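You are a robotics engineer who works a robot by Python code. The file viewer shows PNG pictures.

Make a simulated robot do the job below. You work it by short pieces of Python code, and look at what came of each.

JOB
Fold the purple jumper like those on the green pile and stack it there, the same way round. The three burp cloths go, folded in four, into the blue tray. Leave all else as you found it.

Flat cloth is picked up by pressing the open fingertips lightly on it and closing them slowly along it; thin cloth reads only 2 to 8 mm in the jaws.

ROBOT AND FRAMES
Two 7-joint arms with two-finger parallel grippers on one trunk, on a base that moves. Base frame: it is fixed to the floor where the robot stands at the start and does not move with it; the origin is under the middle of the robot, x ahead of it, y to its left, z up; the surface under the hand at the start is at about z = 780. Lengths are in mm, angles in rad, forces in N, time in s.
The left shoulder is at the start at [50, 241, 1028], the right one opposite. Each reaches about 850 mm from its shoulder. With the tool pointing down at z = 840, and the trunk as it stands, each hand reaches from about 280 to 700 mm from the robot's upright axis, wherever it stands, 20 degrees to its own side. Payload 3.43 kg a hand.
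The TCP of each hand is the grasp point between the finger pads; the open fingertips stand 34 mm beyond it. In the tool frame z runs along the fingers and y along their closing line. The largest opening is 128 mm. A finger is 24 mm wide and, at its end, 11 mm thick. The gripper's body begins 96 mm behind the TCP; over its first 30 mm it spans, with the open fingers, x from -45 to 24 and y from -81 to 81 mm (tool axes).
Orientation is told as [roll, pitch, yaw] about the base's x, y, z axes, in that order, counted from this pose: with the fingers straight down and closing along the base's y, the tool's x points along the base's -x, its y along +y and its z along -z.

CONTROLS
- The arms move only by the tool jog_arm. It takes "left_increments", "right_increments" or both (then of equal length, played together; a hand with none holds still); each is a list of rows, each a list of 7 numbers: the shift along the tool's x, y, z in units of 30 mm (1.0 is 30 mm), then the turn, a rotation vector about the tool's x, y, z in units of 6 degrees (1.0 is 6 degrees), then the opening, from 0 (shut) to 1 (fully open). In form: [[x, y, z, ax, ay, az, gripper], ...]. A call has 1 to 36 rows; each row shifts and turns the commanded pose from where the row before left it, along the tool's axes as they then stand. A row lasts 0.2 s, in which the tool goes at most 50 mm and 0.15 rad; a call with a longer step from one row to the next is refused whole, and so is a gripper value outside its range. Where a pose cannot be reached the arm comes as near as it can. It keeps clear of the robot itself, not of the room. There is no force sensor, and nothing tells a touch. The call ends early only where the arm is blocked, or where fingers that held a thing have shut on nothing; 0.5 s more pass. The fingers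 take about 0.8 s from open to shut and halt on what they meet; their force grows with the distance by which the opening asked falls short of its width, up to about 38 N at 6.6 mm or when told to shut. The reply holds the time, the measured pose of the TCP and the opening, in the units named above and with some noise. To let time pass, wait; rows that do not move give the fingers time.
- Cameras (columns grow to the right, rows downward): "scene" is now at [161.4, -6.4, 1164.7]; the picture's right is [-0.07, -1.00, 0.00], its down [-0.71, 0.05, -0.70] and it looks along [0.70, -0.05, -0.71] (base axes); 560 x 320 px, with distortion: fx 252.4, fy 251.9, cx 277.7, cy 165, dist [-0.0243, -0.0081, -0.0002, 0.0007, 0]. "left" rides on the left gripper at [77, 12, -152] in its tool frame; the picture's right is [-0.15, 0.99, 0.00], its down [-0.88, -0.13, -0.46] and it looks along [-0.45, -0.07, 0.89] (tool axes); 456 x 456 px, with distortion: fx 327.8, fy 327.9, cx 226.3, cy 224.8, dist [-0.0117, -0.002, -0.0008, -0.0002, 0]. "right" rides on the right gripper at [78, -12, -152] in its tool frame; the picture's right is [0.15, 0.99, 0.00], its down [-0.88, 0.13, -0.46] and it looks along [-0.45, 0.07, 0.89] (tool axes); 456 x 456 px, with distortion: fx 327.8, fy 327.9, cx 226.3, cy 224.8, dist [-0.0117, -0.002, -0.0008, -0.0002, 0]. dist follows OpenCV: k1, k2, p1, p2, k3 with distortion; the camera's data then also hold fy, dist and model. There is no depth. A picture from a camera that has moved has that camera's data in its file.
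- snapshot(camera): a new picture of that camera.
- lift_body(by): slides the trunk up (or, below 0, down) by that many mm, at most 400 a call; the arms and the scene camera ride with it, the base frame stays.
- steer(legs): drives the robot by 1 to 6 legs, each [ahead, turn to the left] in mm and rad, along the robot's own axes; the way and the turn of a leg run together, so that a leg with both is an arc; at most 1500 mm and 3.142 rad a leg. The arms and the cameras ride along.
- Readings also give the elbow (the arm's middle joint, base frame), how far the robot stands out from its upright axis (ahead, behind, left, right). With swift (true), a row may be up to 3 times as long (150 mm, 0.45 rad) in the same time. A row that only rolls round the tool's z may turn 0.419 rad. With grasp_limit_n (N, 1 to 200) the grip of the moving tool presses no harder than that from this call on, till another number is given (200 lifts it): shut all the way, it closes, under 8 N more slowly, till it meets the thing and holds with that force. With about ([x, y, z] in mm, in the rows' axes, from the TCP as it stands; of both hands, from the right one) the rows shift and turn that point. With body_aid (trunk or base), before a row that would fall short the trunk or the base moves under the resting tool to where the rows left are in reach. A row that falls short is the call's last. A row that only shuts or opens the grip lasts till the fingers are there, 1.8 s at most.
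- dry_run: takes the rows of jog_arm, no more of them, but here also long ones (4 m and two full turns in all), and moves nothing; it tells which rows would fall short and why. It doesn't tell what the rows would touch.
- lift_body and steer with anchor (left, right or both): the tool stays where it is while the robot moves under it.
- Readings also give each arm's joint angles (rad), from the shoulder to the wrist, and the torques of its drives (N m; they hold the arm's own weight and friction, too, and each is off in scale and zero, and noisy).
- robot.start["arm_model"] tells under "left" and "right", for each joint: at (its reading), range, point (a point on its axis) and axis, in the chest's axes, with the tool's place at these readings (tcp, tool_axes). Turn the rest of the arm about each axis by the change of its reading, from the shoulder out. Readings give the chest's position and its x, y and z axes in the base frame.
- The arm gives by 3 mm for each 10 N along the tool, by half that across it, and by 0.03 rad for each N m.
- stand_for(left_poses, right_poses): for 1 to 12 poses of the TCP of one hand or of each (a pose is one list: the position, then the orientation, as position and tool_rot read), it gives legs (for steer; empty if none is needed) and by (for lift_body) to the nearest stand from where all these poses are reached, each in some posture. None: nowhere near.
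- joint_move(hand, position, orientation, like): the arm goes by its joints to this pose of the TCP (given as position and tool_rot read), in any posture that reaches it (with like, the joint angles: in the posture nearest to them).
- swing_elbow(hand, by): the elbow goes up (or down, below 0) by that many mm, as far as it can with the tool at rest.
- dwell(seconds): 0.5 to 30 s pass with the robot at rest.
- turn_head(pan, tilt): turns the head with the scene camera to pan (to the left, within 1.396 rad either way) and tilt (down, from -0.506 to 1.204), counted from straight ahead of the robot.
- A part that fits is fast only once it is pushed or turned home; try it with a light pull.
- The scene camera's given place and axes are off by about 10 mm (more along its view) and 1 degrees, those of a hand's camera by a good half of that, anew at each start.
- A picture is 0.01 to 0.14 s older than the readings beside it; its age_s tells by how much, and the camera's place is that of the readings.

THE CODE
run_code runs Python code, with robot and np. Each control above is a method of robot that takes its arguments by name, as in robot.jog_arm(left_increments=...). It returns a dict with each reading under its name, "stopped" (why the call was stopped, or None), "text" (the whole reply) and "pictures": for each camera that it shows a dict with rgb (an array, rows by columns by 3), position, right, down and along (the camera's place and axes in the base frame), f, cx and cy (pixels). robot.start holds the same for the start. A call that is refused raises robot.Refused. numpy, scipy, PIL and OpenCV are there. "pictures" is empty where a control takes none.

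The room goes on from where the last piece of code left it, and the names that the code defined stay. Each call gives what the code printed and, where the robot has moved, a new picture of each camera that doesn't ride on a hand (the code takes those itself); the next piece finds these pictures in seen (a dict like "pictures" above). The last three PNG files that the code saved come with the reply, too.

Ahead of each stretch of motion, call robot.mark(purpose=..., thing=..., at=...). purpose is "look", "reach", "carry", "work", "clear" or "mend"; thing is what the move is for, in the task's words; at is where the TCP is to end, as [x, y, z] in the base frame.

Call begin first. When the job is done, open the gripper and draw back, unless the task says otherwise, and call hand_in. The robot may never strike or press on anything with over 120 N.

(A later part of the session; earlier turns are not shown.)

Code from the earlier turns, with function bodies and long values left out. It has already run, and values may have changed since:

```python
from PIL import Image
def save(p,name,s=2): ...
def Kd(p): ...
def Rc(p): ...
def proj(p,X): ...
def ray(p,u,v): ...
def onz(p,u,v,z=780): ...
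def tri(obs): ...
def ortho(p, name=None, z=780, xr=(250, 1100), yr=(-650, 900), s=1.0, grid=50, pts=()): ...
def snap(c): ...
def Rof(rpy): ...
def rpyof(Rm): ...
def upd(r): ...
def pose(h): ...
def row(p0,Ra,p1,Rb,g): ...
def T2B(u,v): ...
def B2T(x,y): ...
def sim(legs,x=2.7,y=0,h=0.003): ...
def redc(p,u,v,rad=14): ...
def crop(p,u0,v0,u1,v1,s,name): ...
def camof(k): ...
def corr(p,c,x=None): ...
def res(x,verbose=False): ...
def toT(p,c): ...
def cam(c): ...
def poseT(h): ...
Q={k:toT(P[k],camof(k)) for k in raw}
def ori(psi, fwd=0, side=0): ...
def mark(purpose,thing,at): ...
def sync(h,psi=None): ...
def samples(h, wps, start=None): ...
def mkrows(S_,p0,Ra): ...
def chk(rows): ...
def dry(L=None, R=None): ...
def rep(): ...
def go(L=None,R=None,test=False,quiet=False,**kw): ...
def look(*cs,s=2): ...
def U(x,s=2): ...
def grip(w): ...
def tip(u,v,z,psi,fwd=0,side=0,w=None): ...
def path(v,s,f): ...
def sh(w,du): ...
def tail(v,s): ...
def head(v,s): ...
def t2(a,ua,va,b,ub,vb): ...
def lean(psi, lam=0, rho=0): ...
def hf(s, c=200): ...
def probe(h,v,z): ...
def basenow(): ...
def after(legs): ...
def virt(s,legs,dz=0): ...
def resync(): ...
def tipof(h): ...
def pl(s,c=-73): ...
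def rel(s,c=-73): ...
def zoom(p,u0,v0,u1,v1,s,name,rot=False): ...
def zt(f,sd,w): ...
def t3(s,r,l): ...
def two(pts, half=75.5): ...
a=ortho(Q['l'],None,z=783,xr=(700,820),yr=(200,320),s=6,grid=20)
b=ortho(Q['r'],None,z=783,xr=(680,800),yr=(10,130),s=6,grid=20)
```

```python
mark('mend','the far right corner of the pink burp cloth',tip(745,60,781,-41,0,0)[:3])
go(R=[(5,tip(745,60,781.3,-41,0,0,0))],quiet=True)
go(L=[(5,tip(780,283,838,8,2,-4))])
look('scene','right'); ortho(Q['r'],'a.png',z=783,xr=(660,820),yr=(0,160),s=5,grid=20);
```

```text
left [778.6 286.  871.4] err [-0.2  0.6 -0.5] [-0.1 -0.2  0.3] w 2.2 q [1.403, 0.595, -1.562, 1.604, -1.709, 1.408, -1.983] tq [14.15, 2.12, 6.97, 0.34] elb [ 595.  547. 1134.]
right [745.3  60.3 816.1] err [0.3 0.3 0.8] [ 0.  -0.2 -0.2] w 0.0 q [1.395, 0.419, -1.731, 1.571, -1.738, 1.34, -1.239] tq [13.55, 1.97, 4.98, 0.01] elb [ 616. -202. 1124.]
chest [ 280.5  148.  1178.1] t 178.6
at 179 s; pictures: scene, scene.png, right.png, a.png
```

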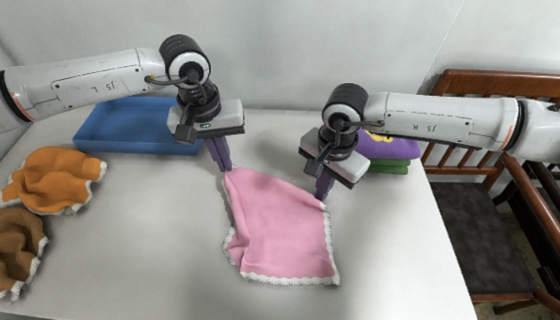

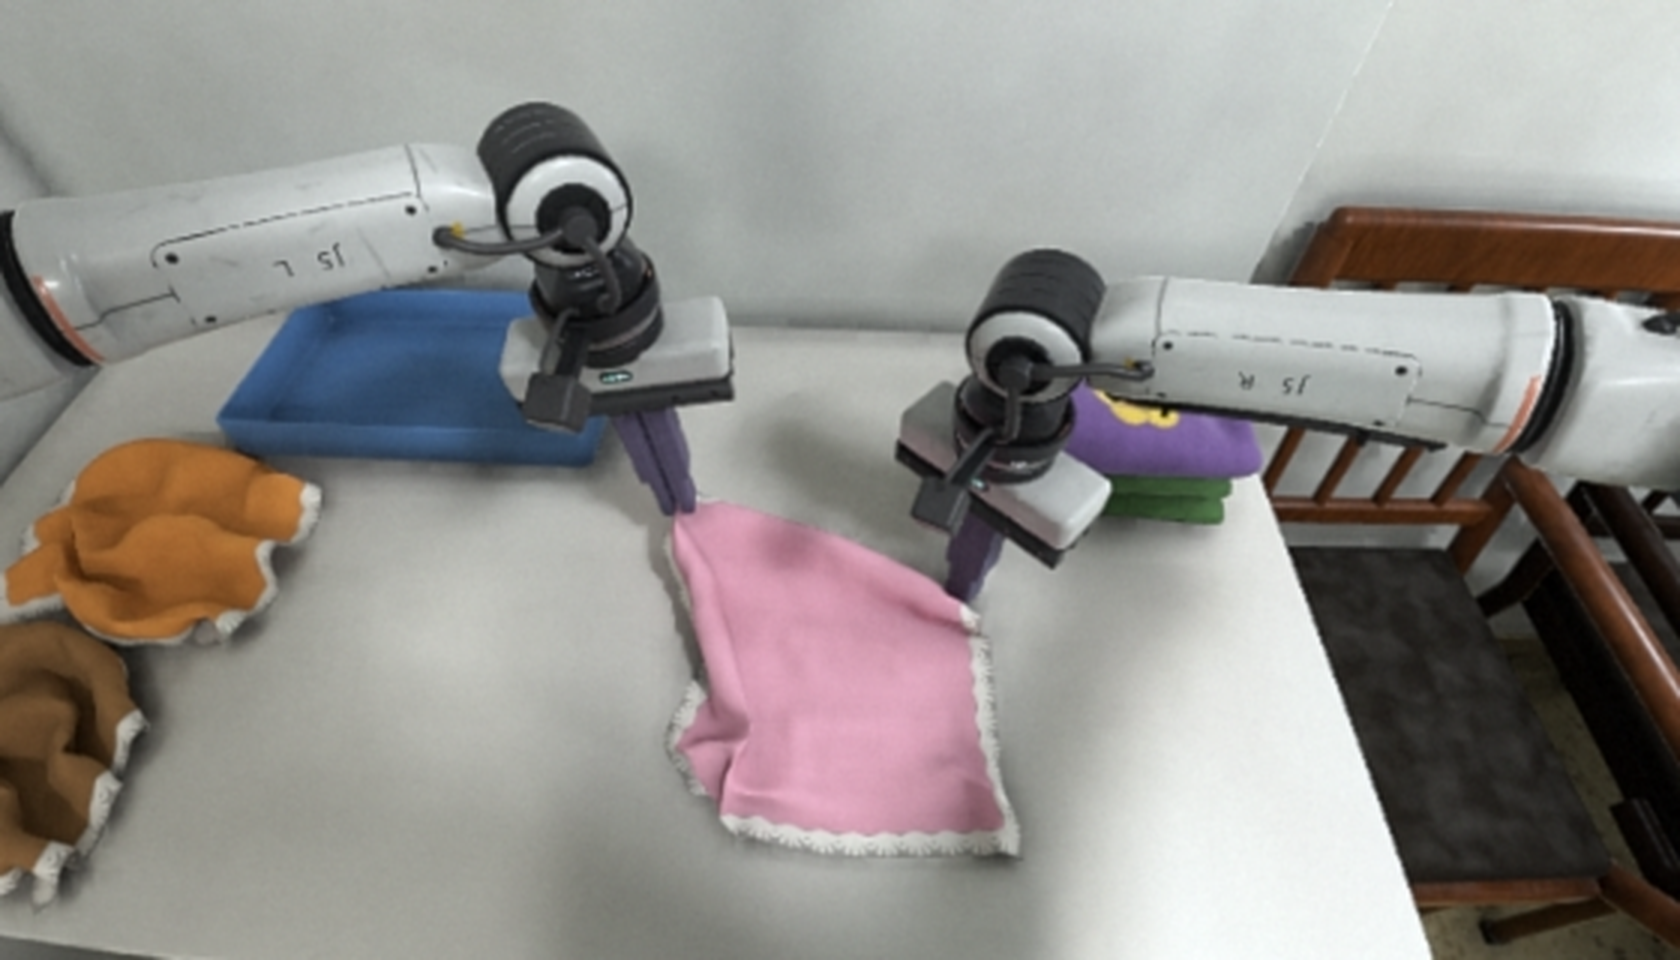

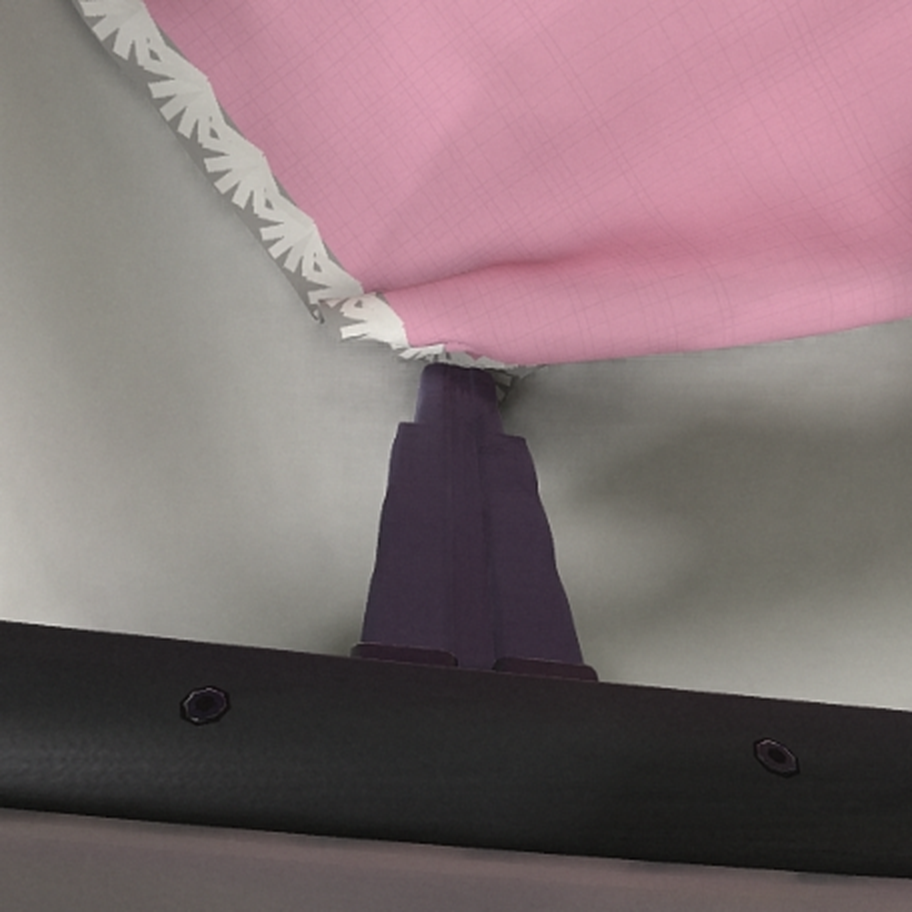

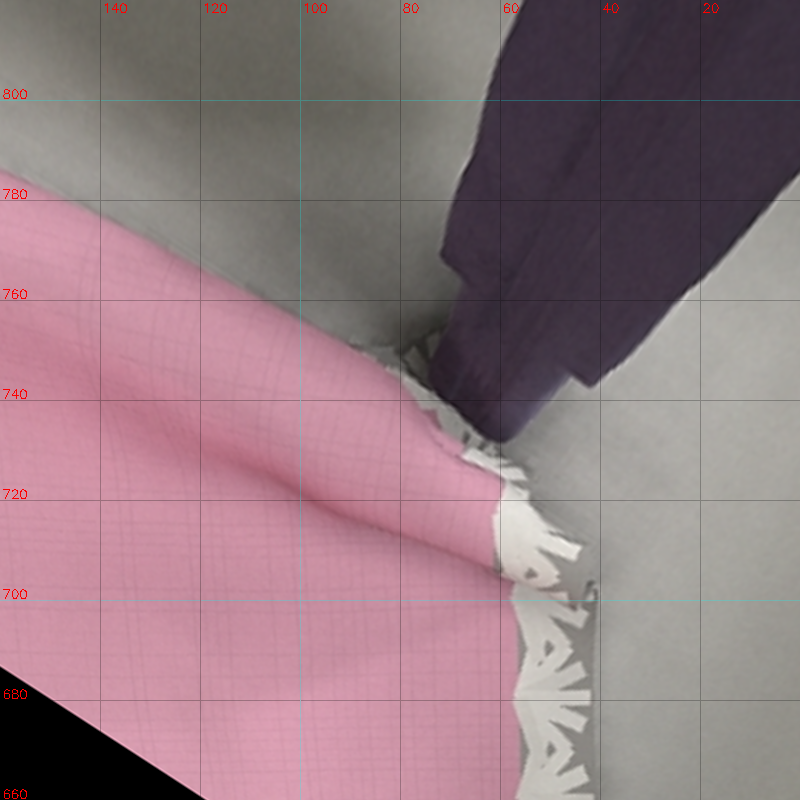

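```python
go(R=[(7,tip(792,50,781,-41,0,0,0))],L=[(7,tip(772,270,835,5,2,-4))])
look('scene','right'); ortho(Q['r'],'a.png',z=783,xr=(680,840),yr=(0,160),s=5,grid=20);
```

```text
left [770.6 272.7 868.3] err [-0.2  0.4 -0.6] [ 0.2 -0.1  0.1] w 2.2 q [1.4, 0.571, -1.571, 1.621, -1.719, 1.408, -1.993] tq [13.41, 0.97, 7.31, -0.15] elb [ 598.  539. 1132.]
right [791.9  50.4 816. ] err [-0.1  0.4  1. ] [ 0.   0.  -0.2] w 0.0 q [1.393, 0.368, -1.709, 1.358, -1.693, 1.34, -1.41] tq [14.46, 2.26, 4.83, -0.99] elb [ 621. -187. 1123.]
chest [ 280.3  148.  1178.1] t 180.9
at 181 s; pictures: scene, scene.png, right.png, a.png
```

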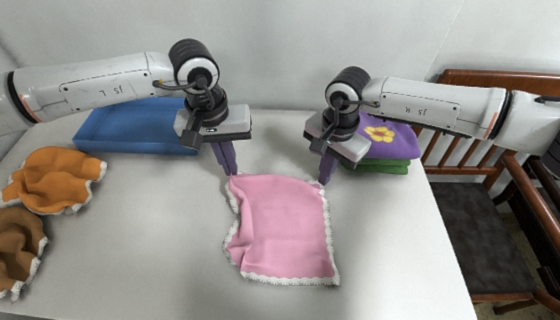

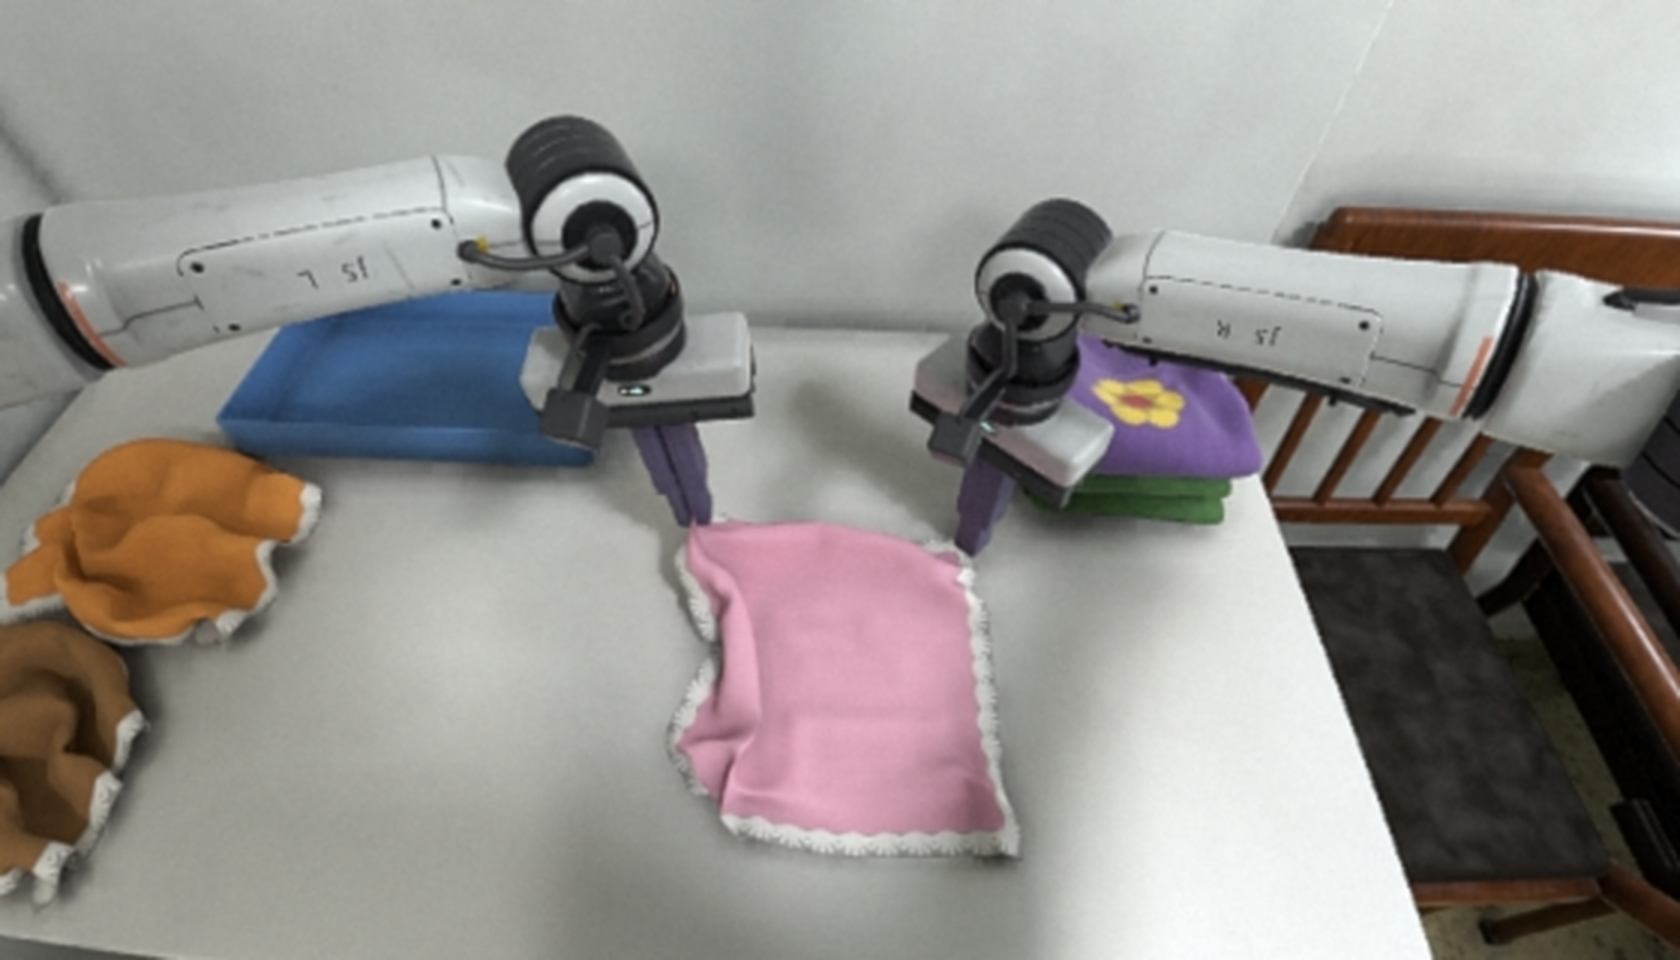

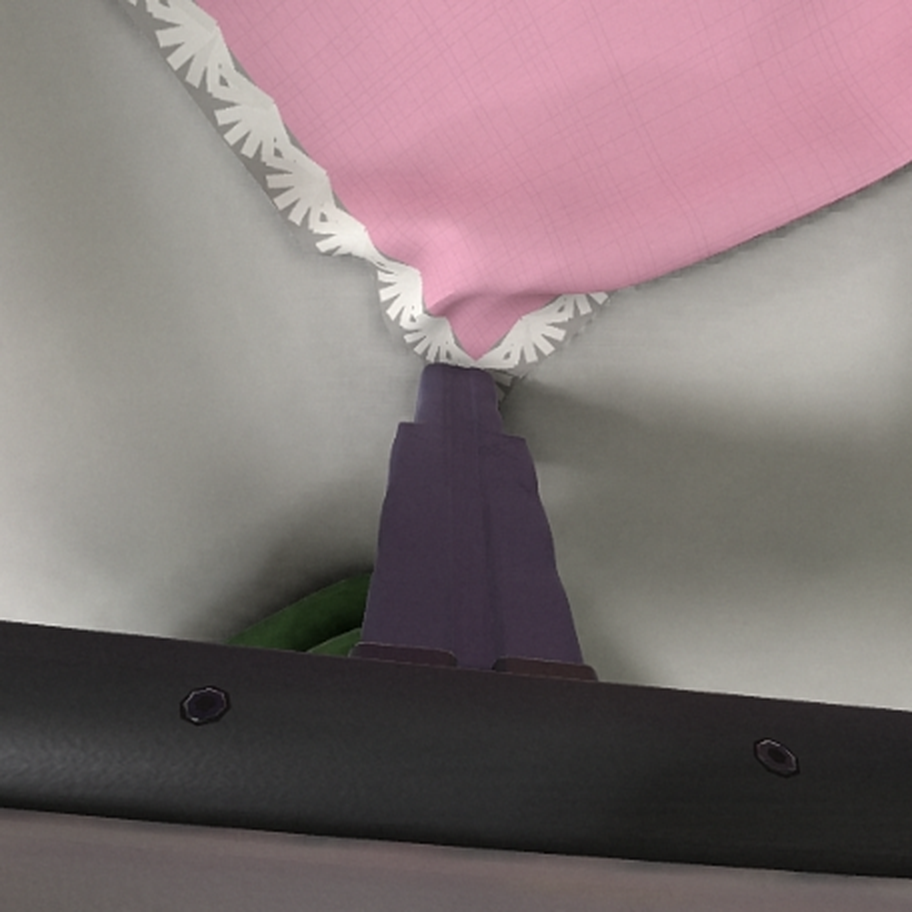

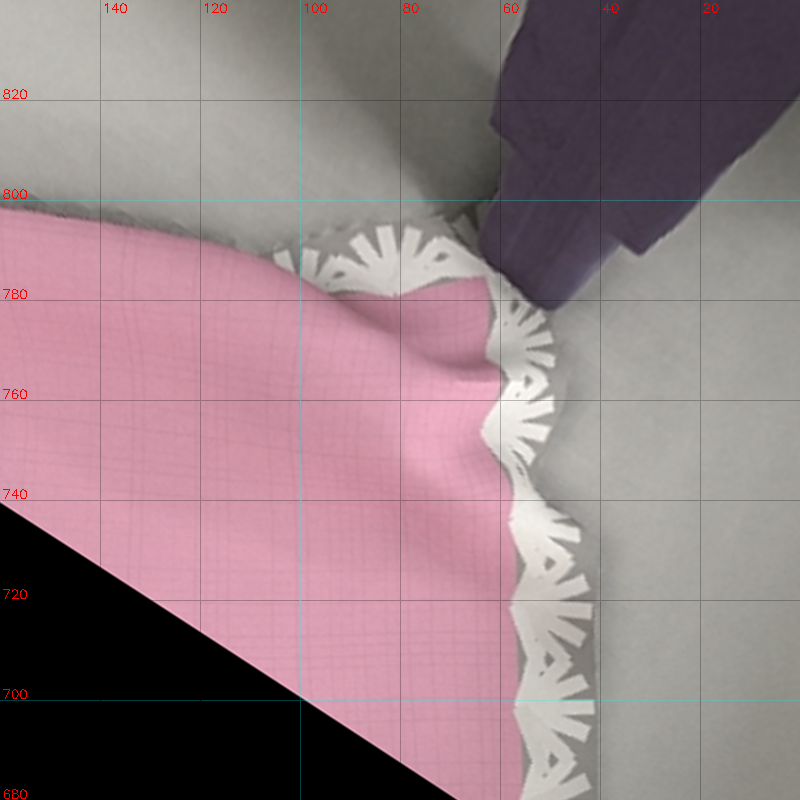

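```python
mark('reach','the far right corner of the pink burp cloth',tip(786,68,781,-10,0,0)[:3])
go(R=[(2,tip(792,52,800,-37,0,0,6)),(4,tip(787,66,806,-12,0,0,34)),(3,tip(786,67,780.8,-10,0,0,34))],quiet=True)
go(R=[(5,tip(786,68,780.8,-10,0,0,0))])
mark('work','spread the pink burp cloth by its far corners',tip(770,270,1070,0,10,-10)[:3])
go(L=[(5,tip(778,268,860,3,3,-6))],R=[(5,tip(782,62,855,-8,3,6))])
look('scene','right','left')
```

```text
left [770.5 272.8 868.5] err [-0.3  0.4 -0.4] [ 0.2 -0.1  0.1] w 2.2 q [1.4, 0.571, -1.571, 1.623, -1.719, 1.41, -1.991] tq [14.38, 1.91, 7.22, -0.14] elb [ 598.  539. 1132.]
right [786.5  68.  816.1] err [0.5 0.  1.3] [-0.  -0.3  0.1] w 8.2 q [1.398, 0.332, -1.721, 1.361, -1.695, 1.335, -1.913] tq [14.31, 1.86, 4.88, -0.47] elb [ 625. -176. 1124.]
chest [ 280.3  148.  1178.1] t 190.8
left [776.9 272.8 893. ] err [ 0.6  1.2 -0.8] [0.1 0.1 0. ] w 2.2 q [1.429, 0.593, -1.536, 1.634, -1.681, 1.419, -2.047] tq [14.62, 1.2, 7.59, -0.29] elb [ 597.  546. 1141.]
right [780.5  57.7 888.6] err [ 0.3 -0.8 -0.2] [ 0.  -0.1 -0.1] w 2.2 q [1.491, 0.492, -1.634, 1.576, -1.641, 1.353, -1.908] tq [15.15, 2.14, 6.7, -0.25] elb [ 612. -222. 1154.]
chest [ 280.8  148.1 1178.1] t 192.3
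at 192 s; pictures: scene, scene.png, right.png, left.png
```

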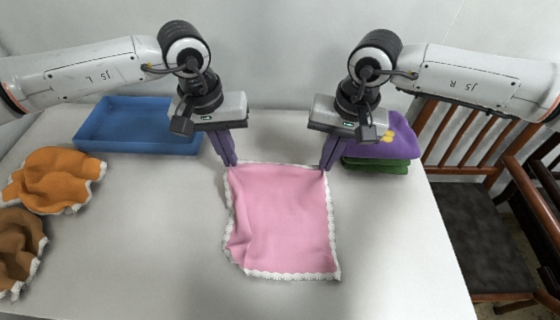

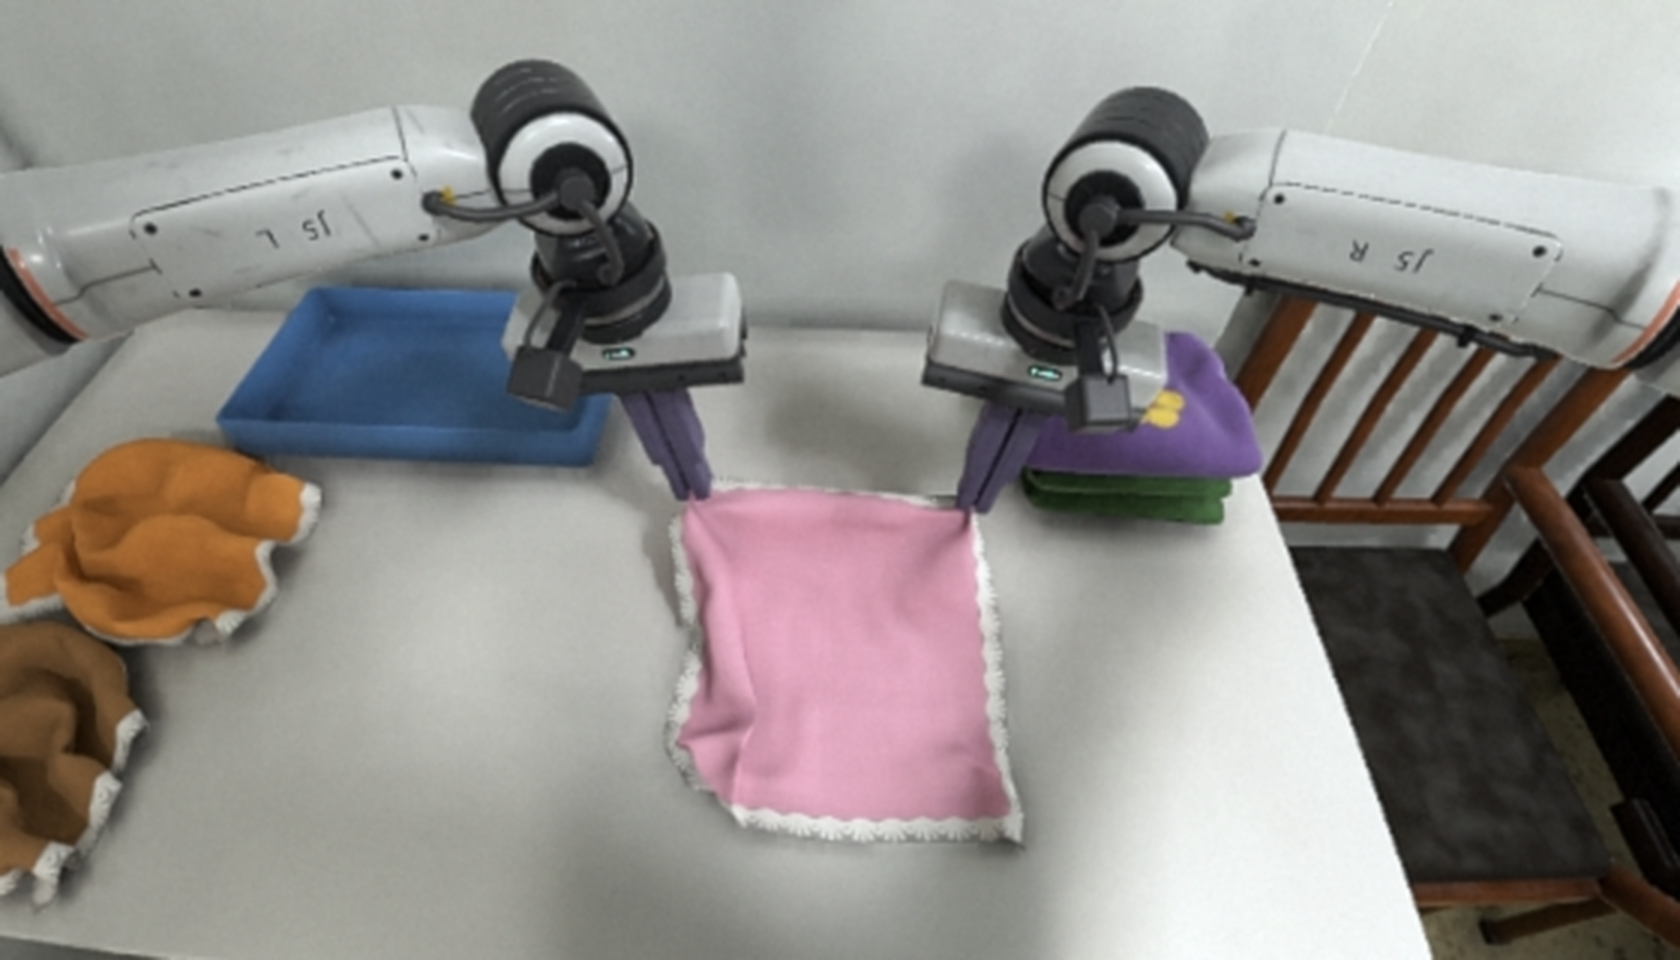

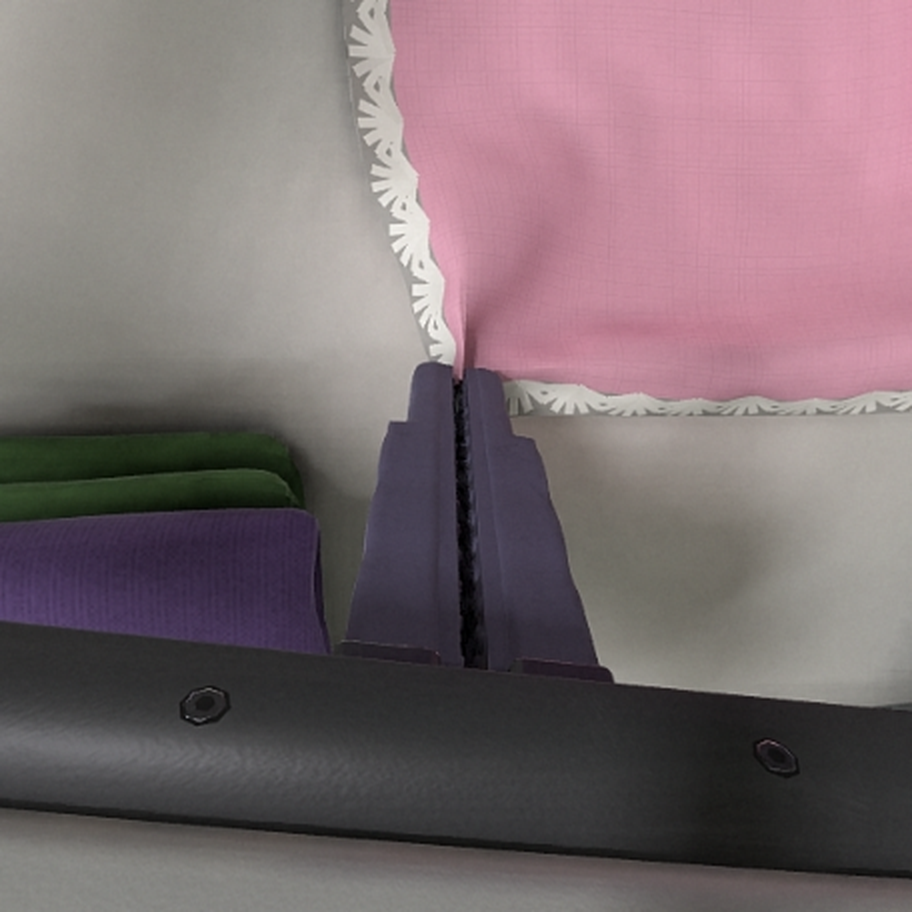

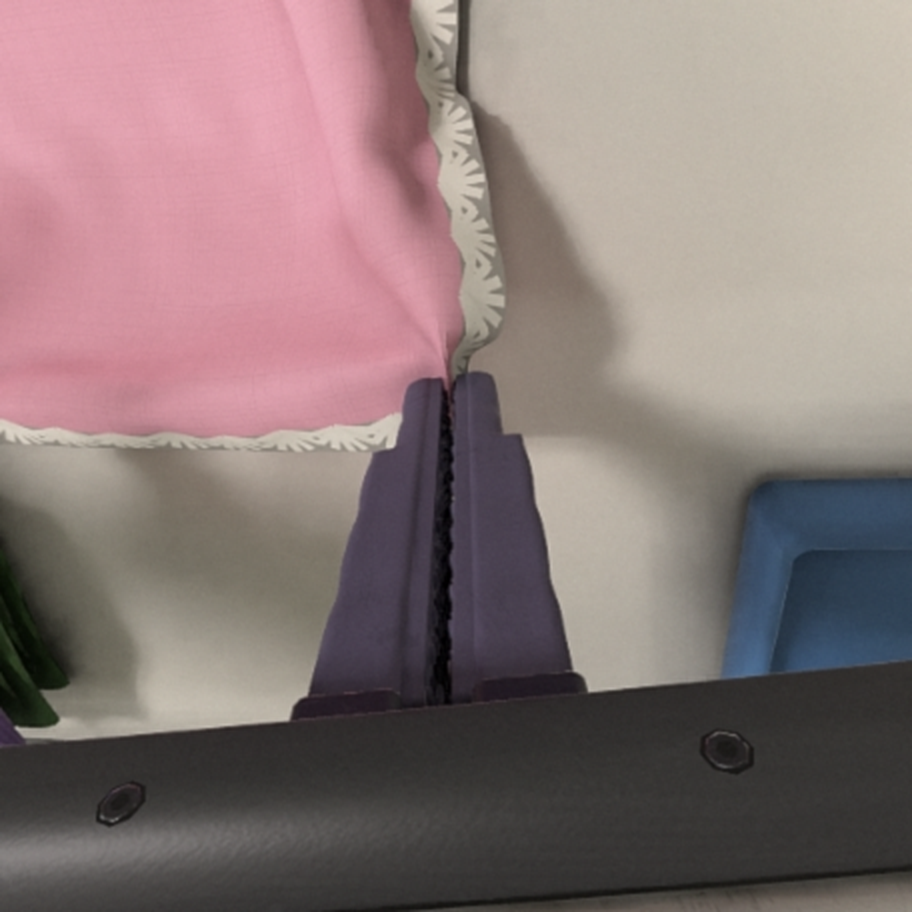

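```python
H=104
go(**two([(7,795,160,965,-4,20,8),(7,812,155,1062,-8,32,10)],H))
look('scene','right','left')
```

```text
left [ 793.8  264.6 1089.7] err [-0.2  0.6 -0.7] [0.2 0.  0.1] w 2.2 q [1.733, 0.712, -1.395, 1.986, -1.836, 1.471, -1.946] tq [12.33, 0.52, 7.07, -1.82] elb [ 575.  576. 1221.]
right [ 794.    46.  1089.8] err [ 0.   0.  -0.6] [-0.3  0.1  0. ] w 2.2 q [1.822, 0.67, -1.499, 1.967, -1.803, 1.412, -1.906] tq [13.72, 1.71, 6.42, -2.14] elb [ 577. -270. 1243.]
chest [ 280.7  148.1 1177.8] t 195.6
at 197 s; pictures: scene, scene.png, right.png, left.png
```

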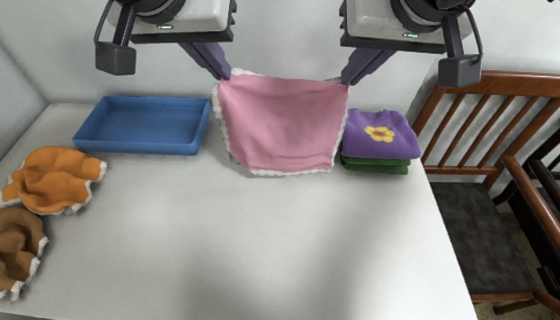

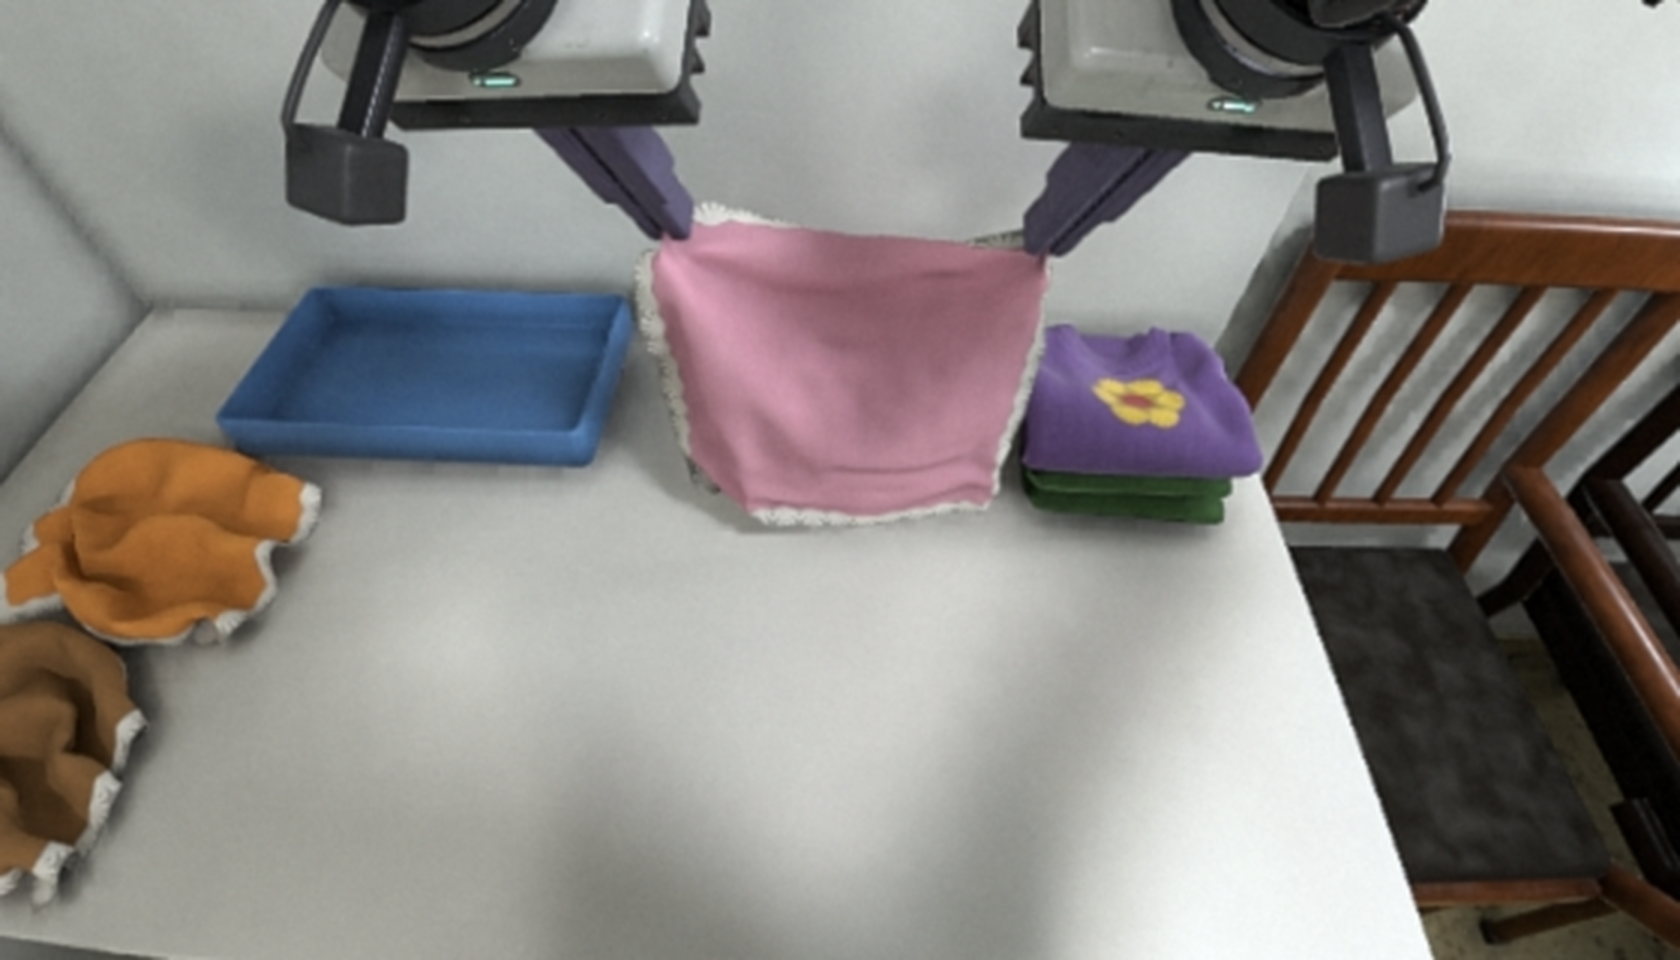

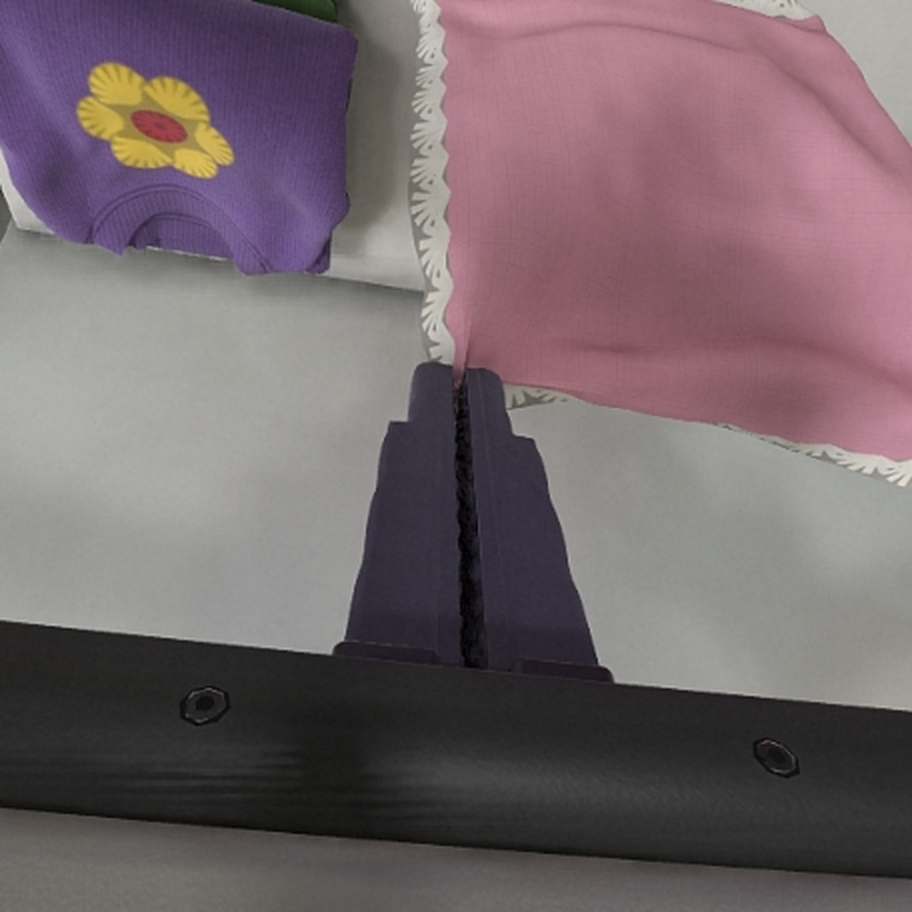

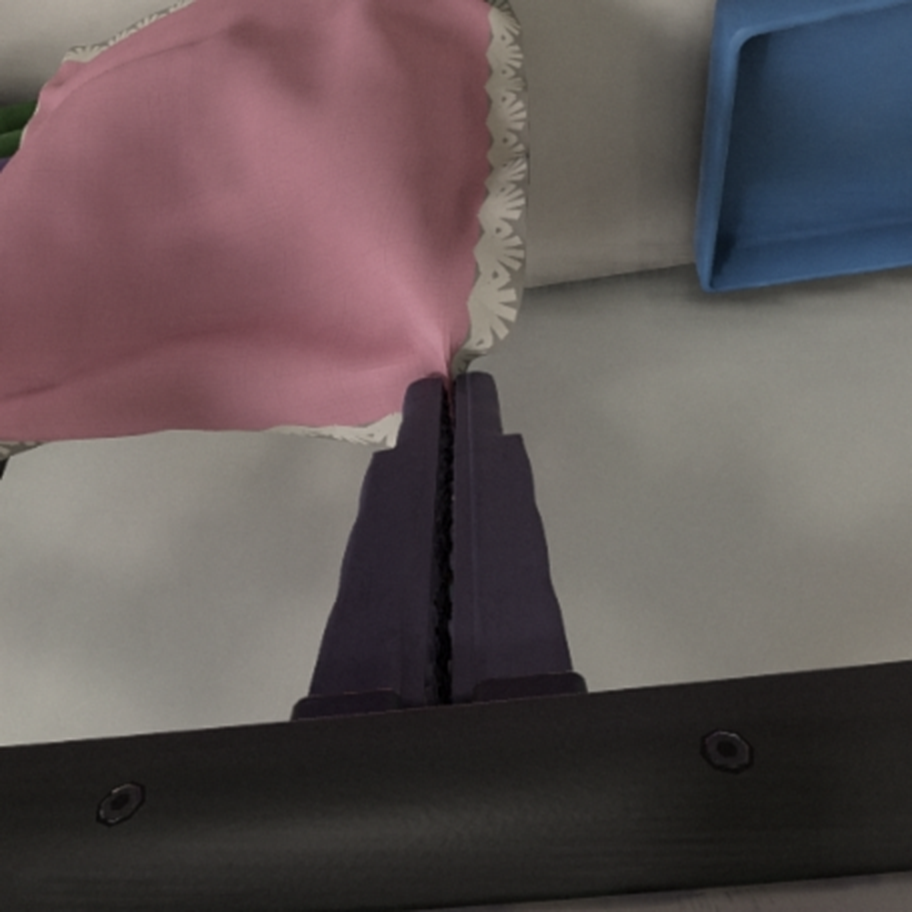

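```python
ims=[cam('scene') for i in range(4)]
avg=dict(ims[0]); avg['rgb']=np.mean([i['rgb'] for i in ims],0).astype(np.uint8)
zoom(avg,200,120,350,190,10,'a.png')
t3((755,513),(812,18),None); t3((990,505),None,(68,50))
```

```text
[770.  224.7 843.5] [array([-0., -0.]), array([-0., -0.])]
[794.3  45.4 824.3] [array([-1.5,  2.4]), array([-0.8,  6.7])]
at 198 s; pictures: a.png
```

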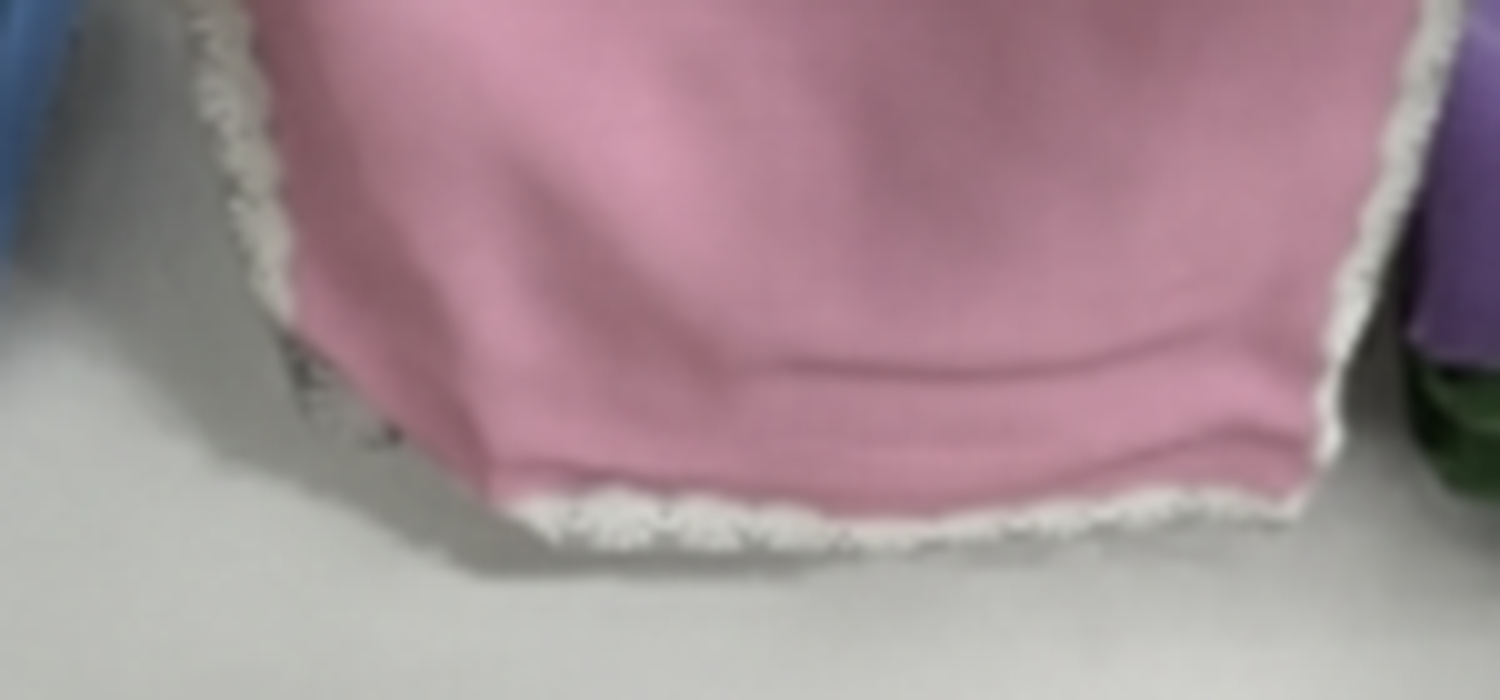

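```python
mark('work','fold the pink burp cloth in half',tip(690,259,905,-8,25,-10)[:3])
go(**two([(4,862,155,1040,-8,32,10),(3,840,155,1005,-8,32,10),(4,775,155,950,-8,30,10),(4,705,155,895,-8,28,10)],H))
look('scene','left'); 
ims=[cam('scene') for i in range(4)]
avg=dict(ims[0]); avg['rgb']=np.mean([i['rgb'] for i in ims],0).astype(np.uint8)
zoom(avg,200,130,350,220,10,'a.png')
```

```text
left [688.7 265.4 924. ] err [-0.3  1.2 -0.6] [-0.2  0.   0. ] w 2.2 q [1.435, 0.82, -1.627, 2.372, -2.243, 1.37, -1.618] tq [10.35, 1.16, 6.2, 0.25] elb [ 555.  602. 1145.]
right [688.7  45.4 923.8] err [-0.3 -0.3 -0.8] [-0.1  0.1 -0.1] w 2.2 q [1.527, 0.744, -1.721, 2.349, -2.227, 1.347, -1.538] tq [12.03, 2.17, 5.71, -0.34] elb [ 572. -289. 1164.]
chest [ 280.7  148.1 1176.9] t 201.9
at 202 s; pictures: scene, scene.png, left.png, a.png
```

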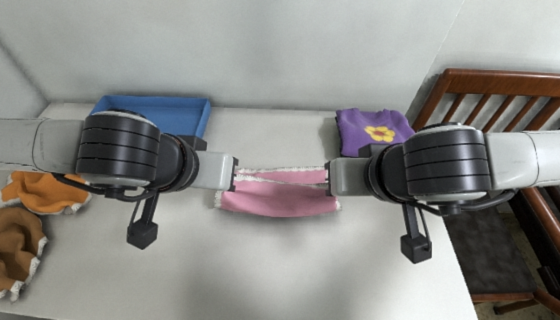

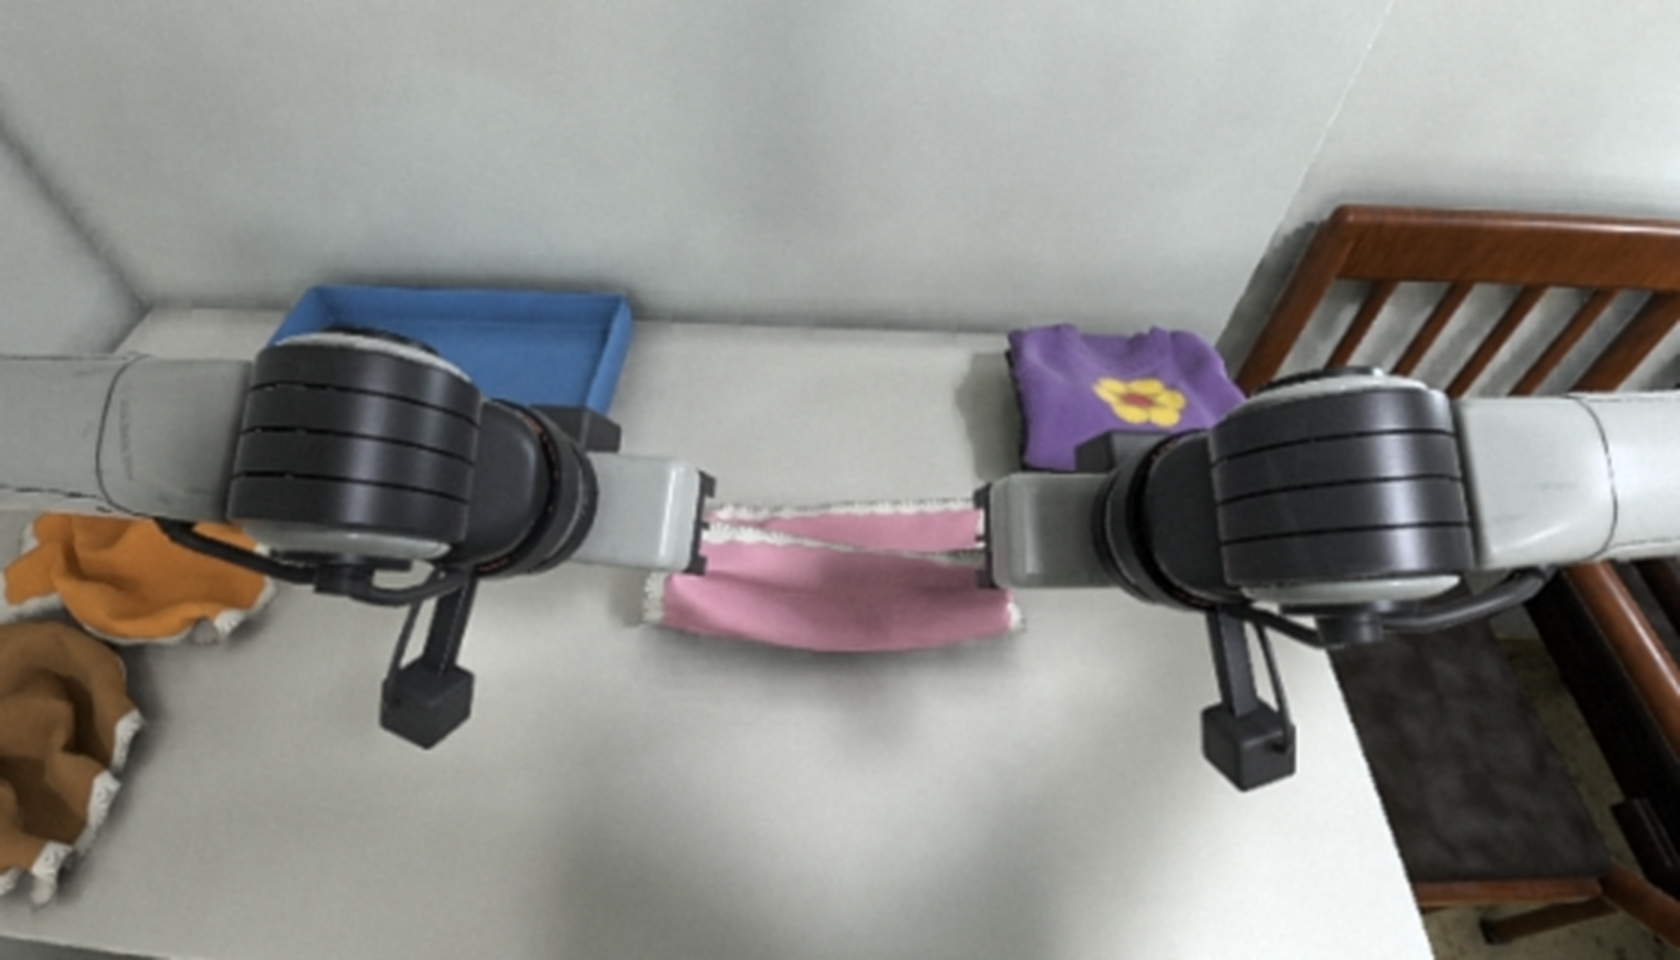

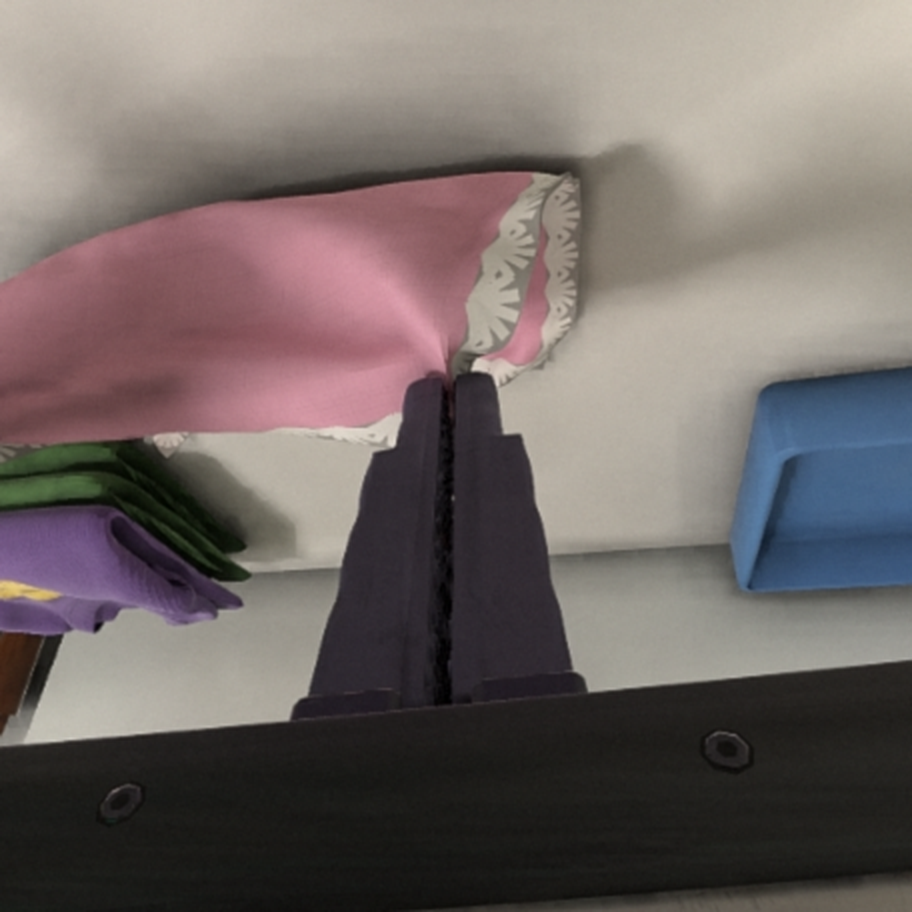

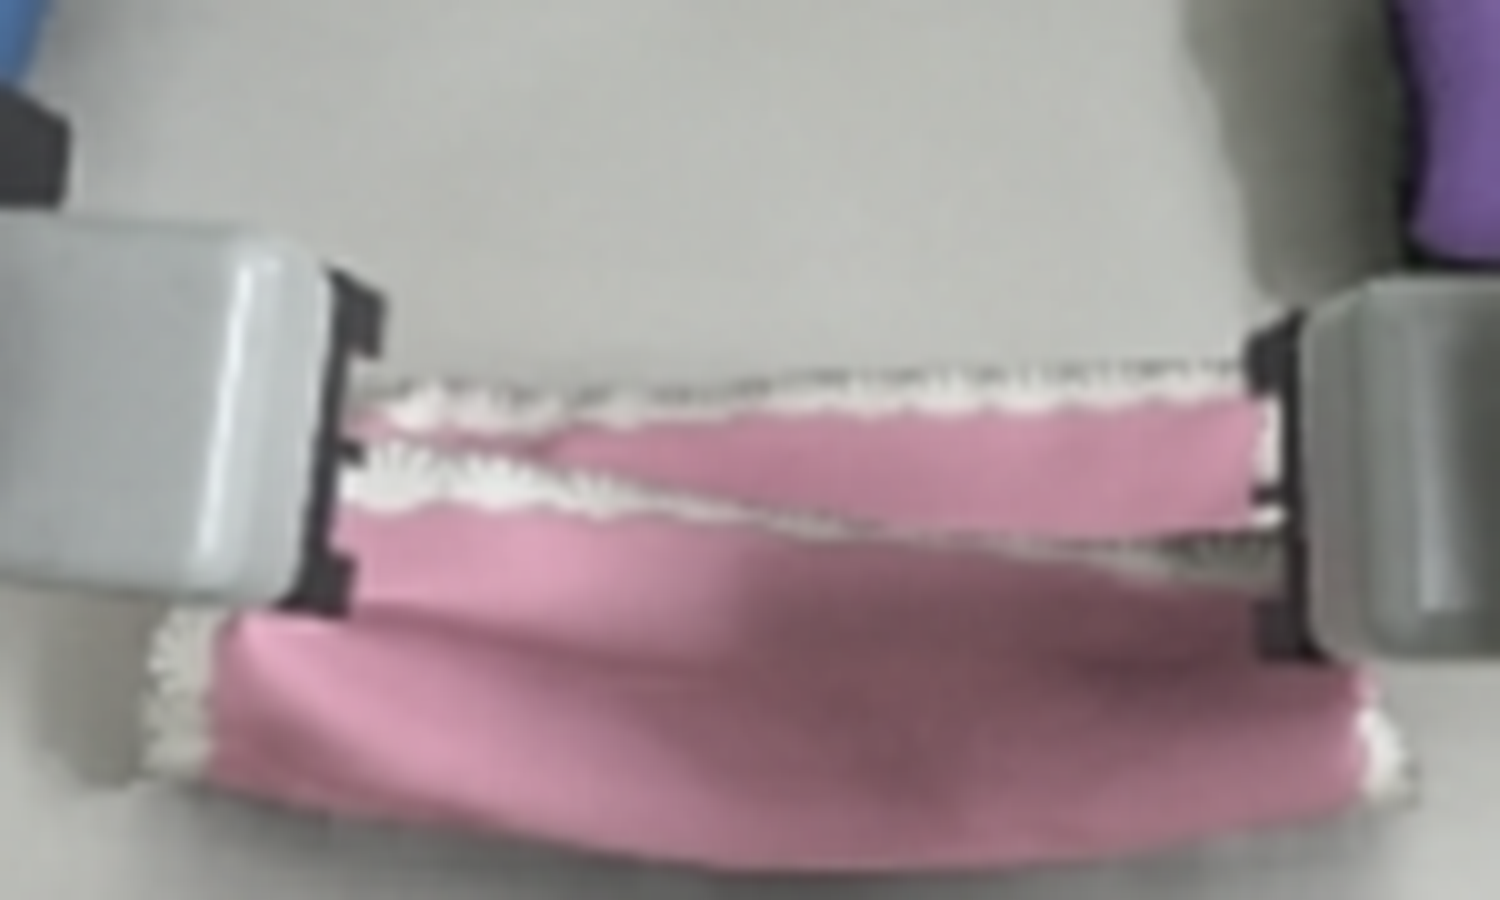

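```python
go(**two([(4,665,155,862,-8,27,10)],H))
ims=[cam('scene') for i in range(4)]
avg=dict(ims[0]); avg['rgb']=np.mean([i['rgb'] for i in ims],0).astype(np.uint8)
zoom(avg,200,150,300,210,14,'a.png'); ortho(avg,'o1.png',z=785,xr=(650,870),yr=(0,320),s=4,grid=20); look('left')
```

```text
left [648.9 264.8 891.2] err [-0.6  0.5 -0.6] [0.2 0.  0.3] w 2.2 q [1.342, 0.81, -1.702, 2.459, -2.393, 1.414, -1.51] tq [9.78, 2.25, 5.57, 0.66] elb [ 553.  599. 1123.]
right [649.3  45.7 890.9] err [-0.3 -0.  -0.9] [-0.3 -0.2 -0. ] w 2.2 q [1.454, 0.728, -1.812, 2.438, -2.379, 1.381, -1.415] tq [10.59, 2.12, 5.02, 0.47] elb [ 572. -285. 1144.]
chest [ 280.7  148.  1177.5] t 203.3
at 203 s; pictures: scene, a.png, o1.png, left.png
```

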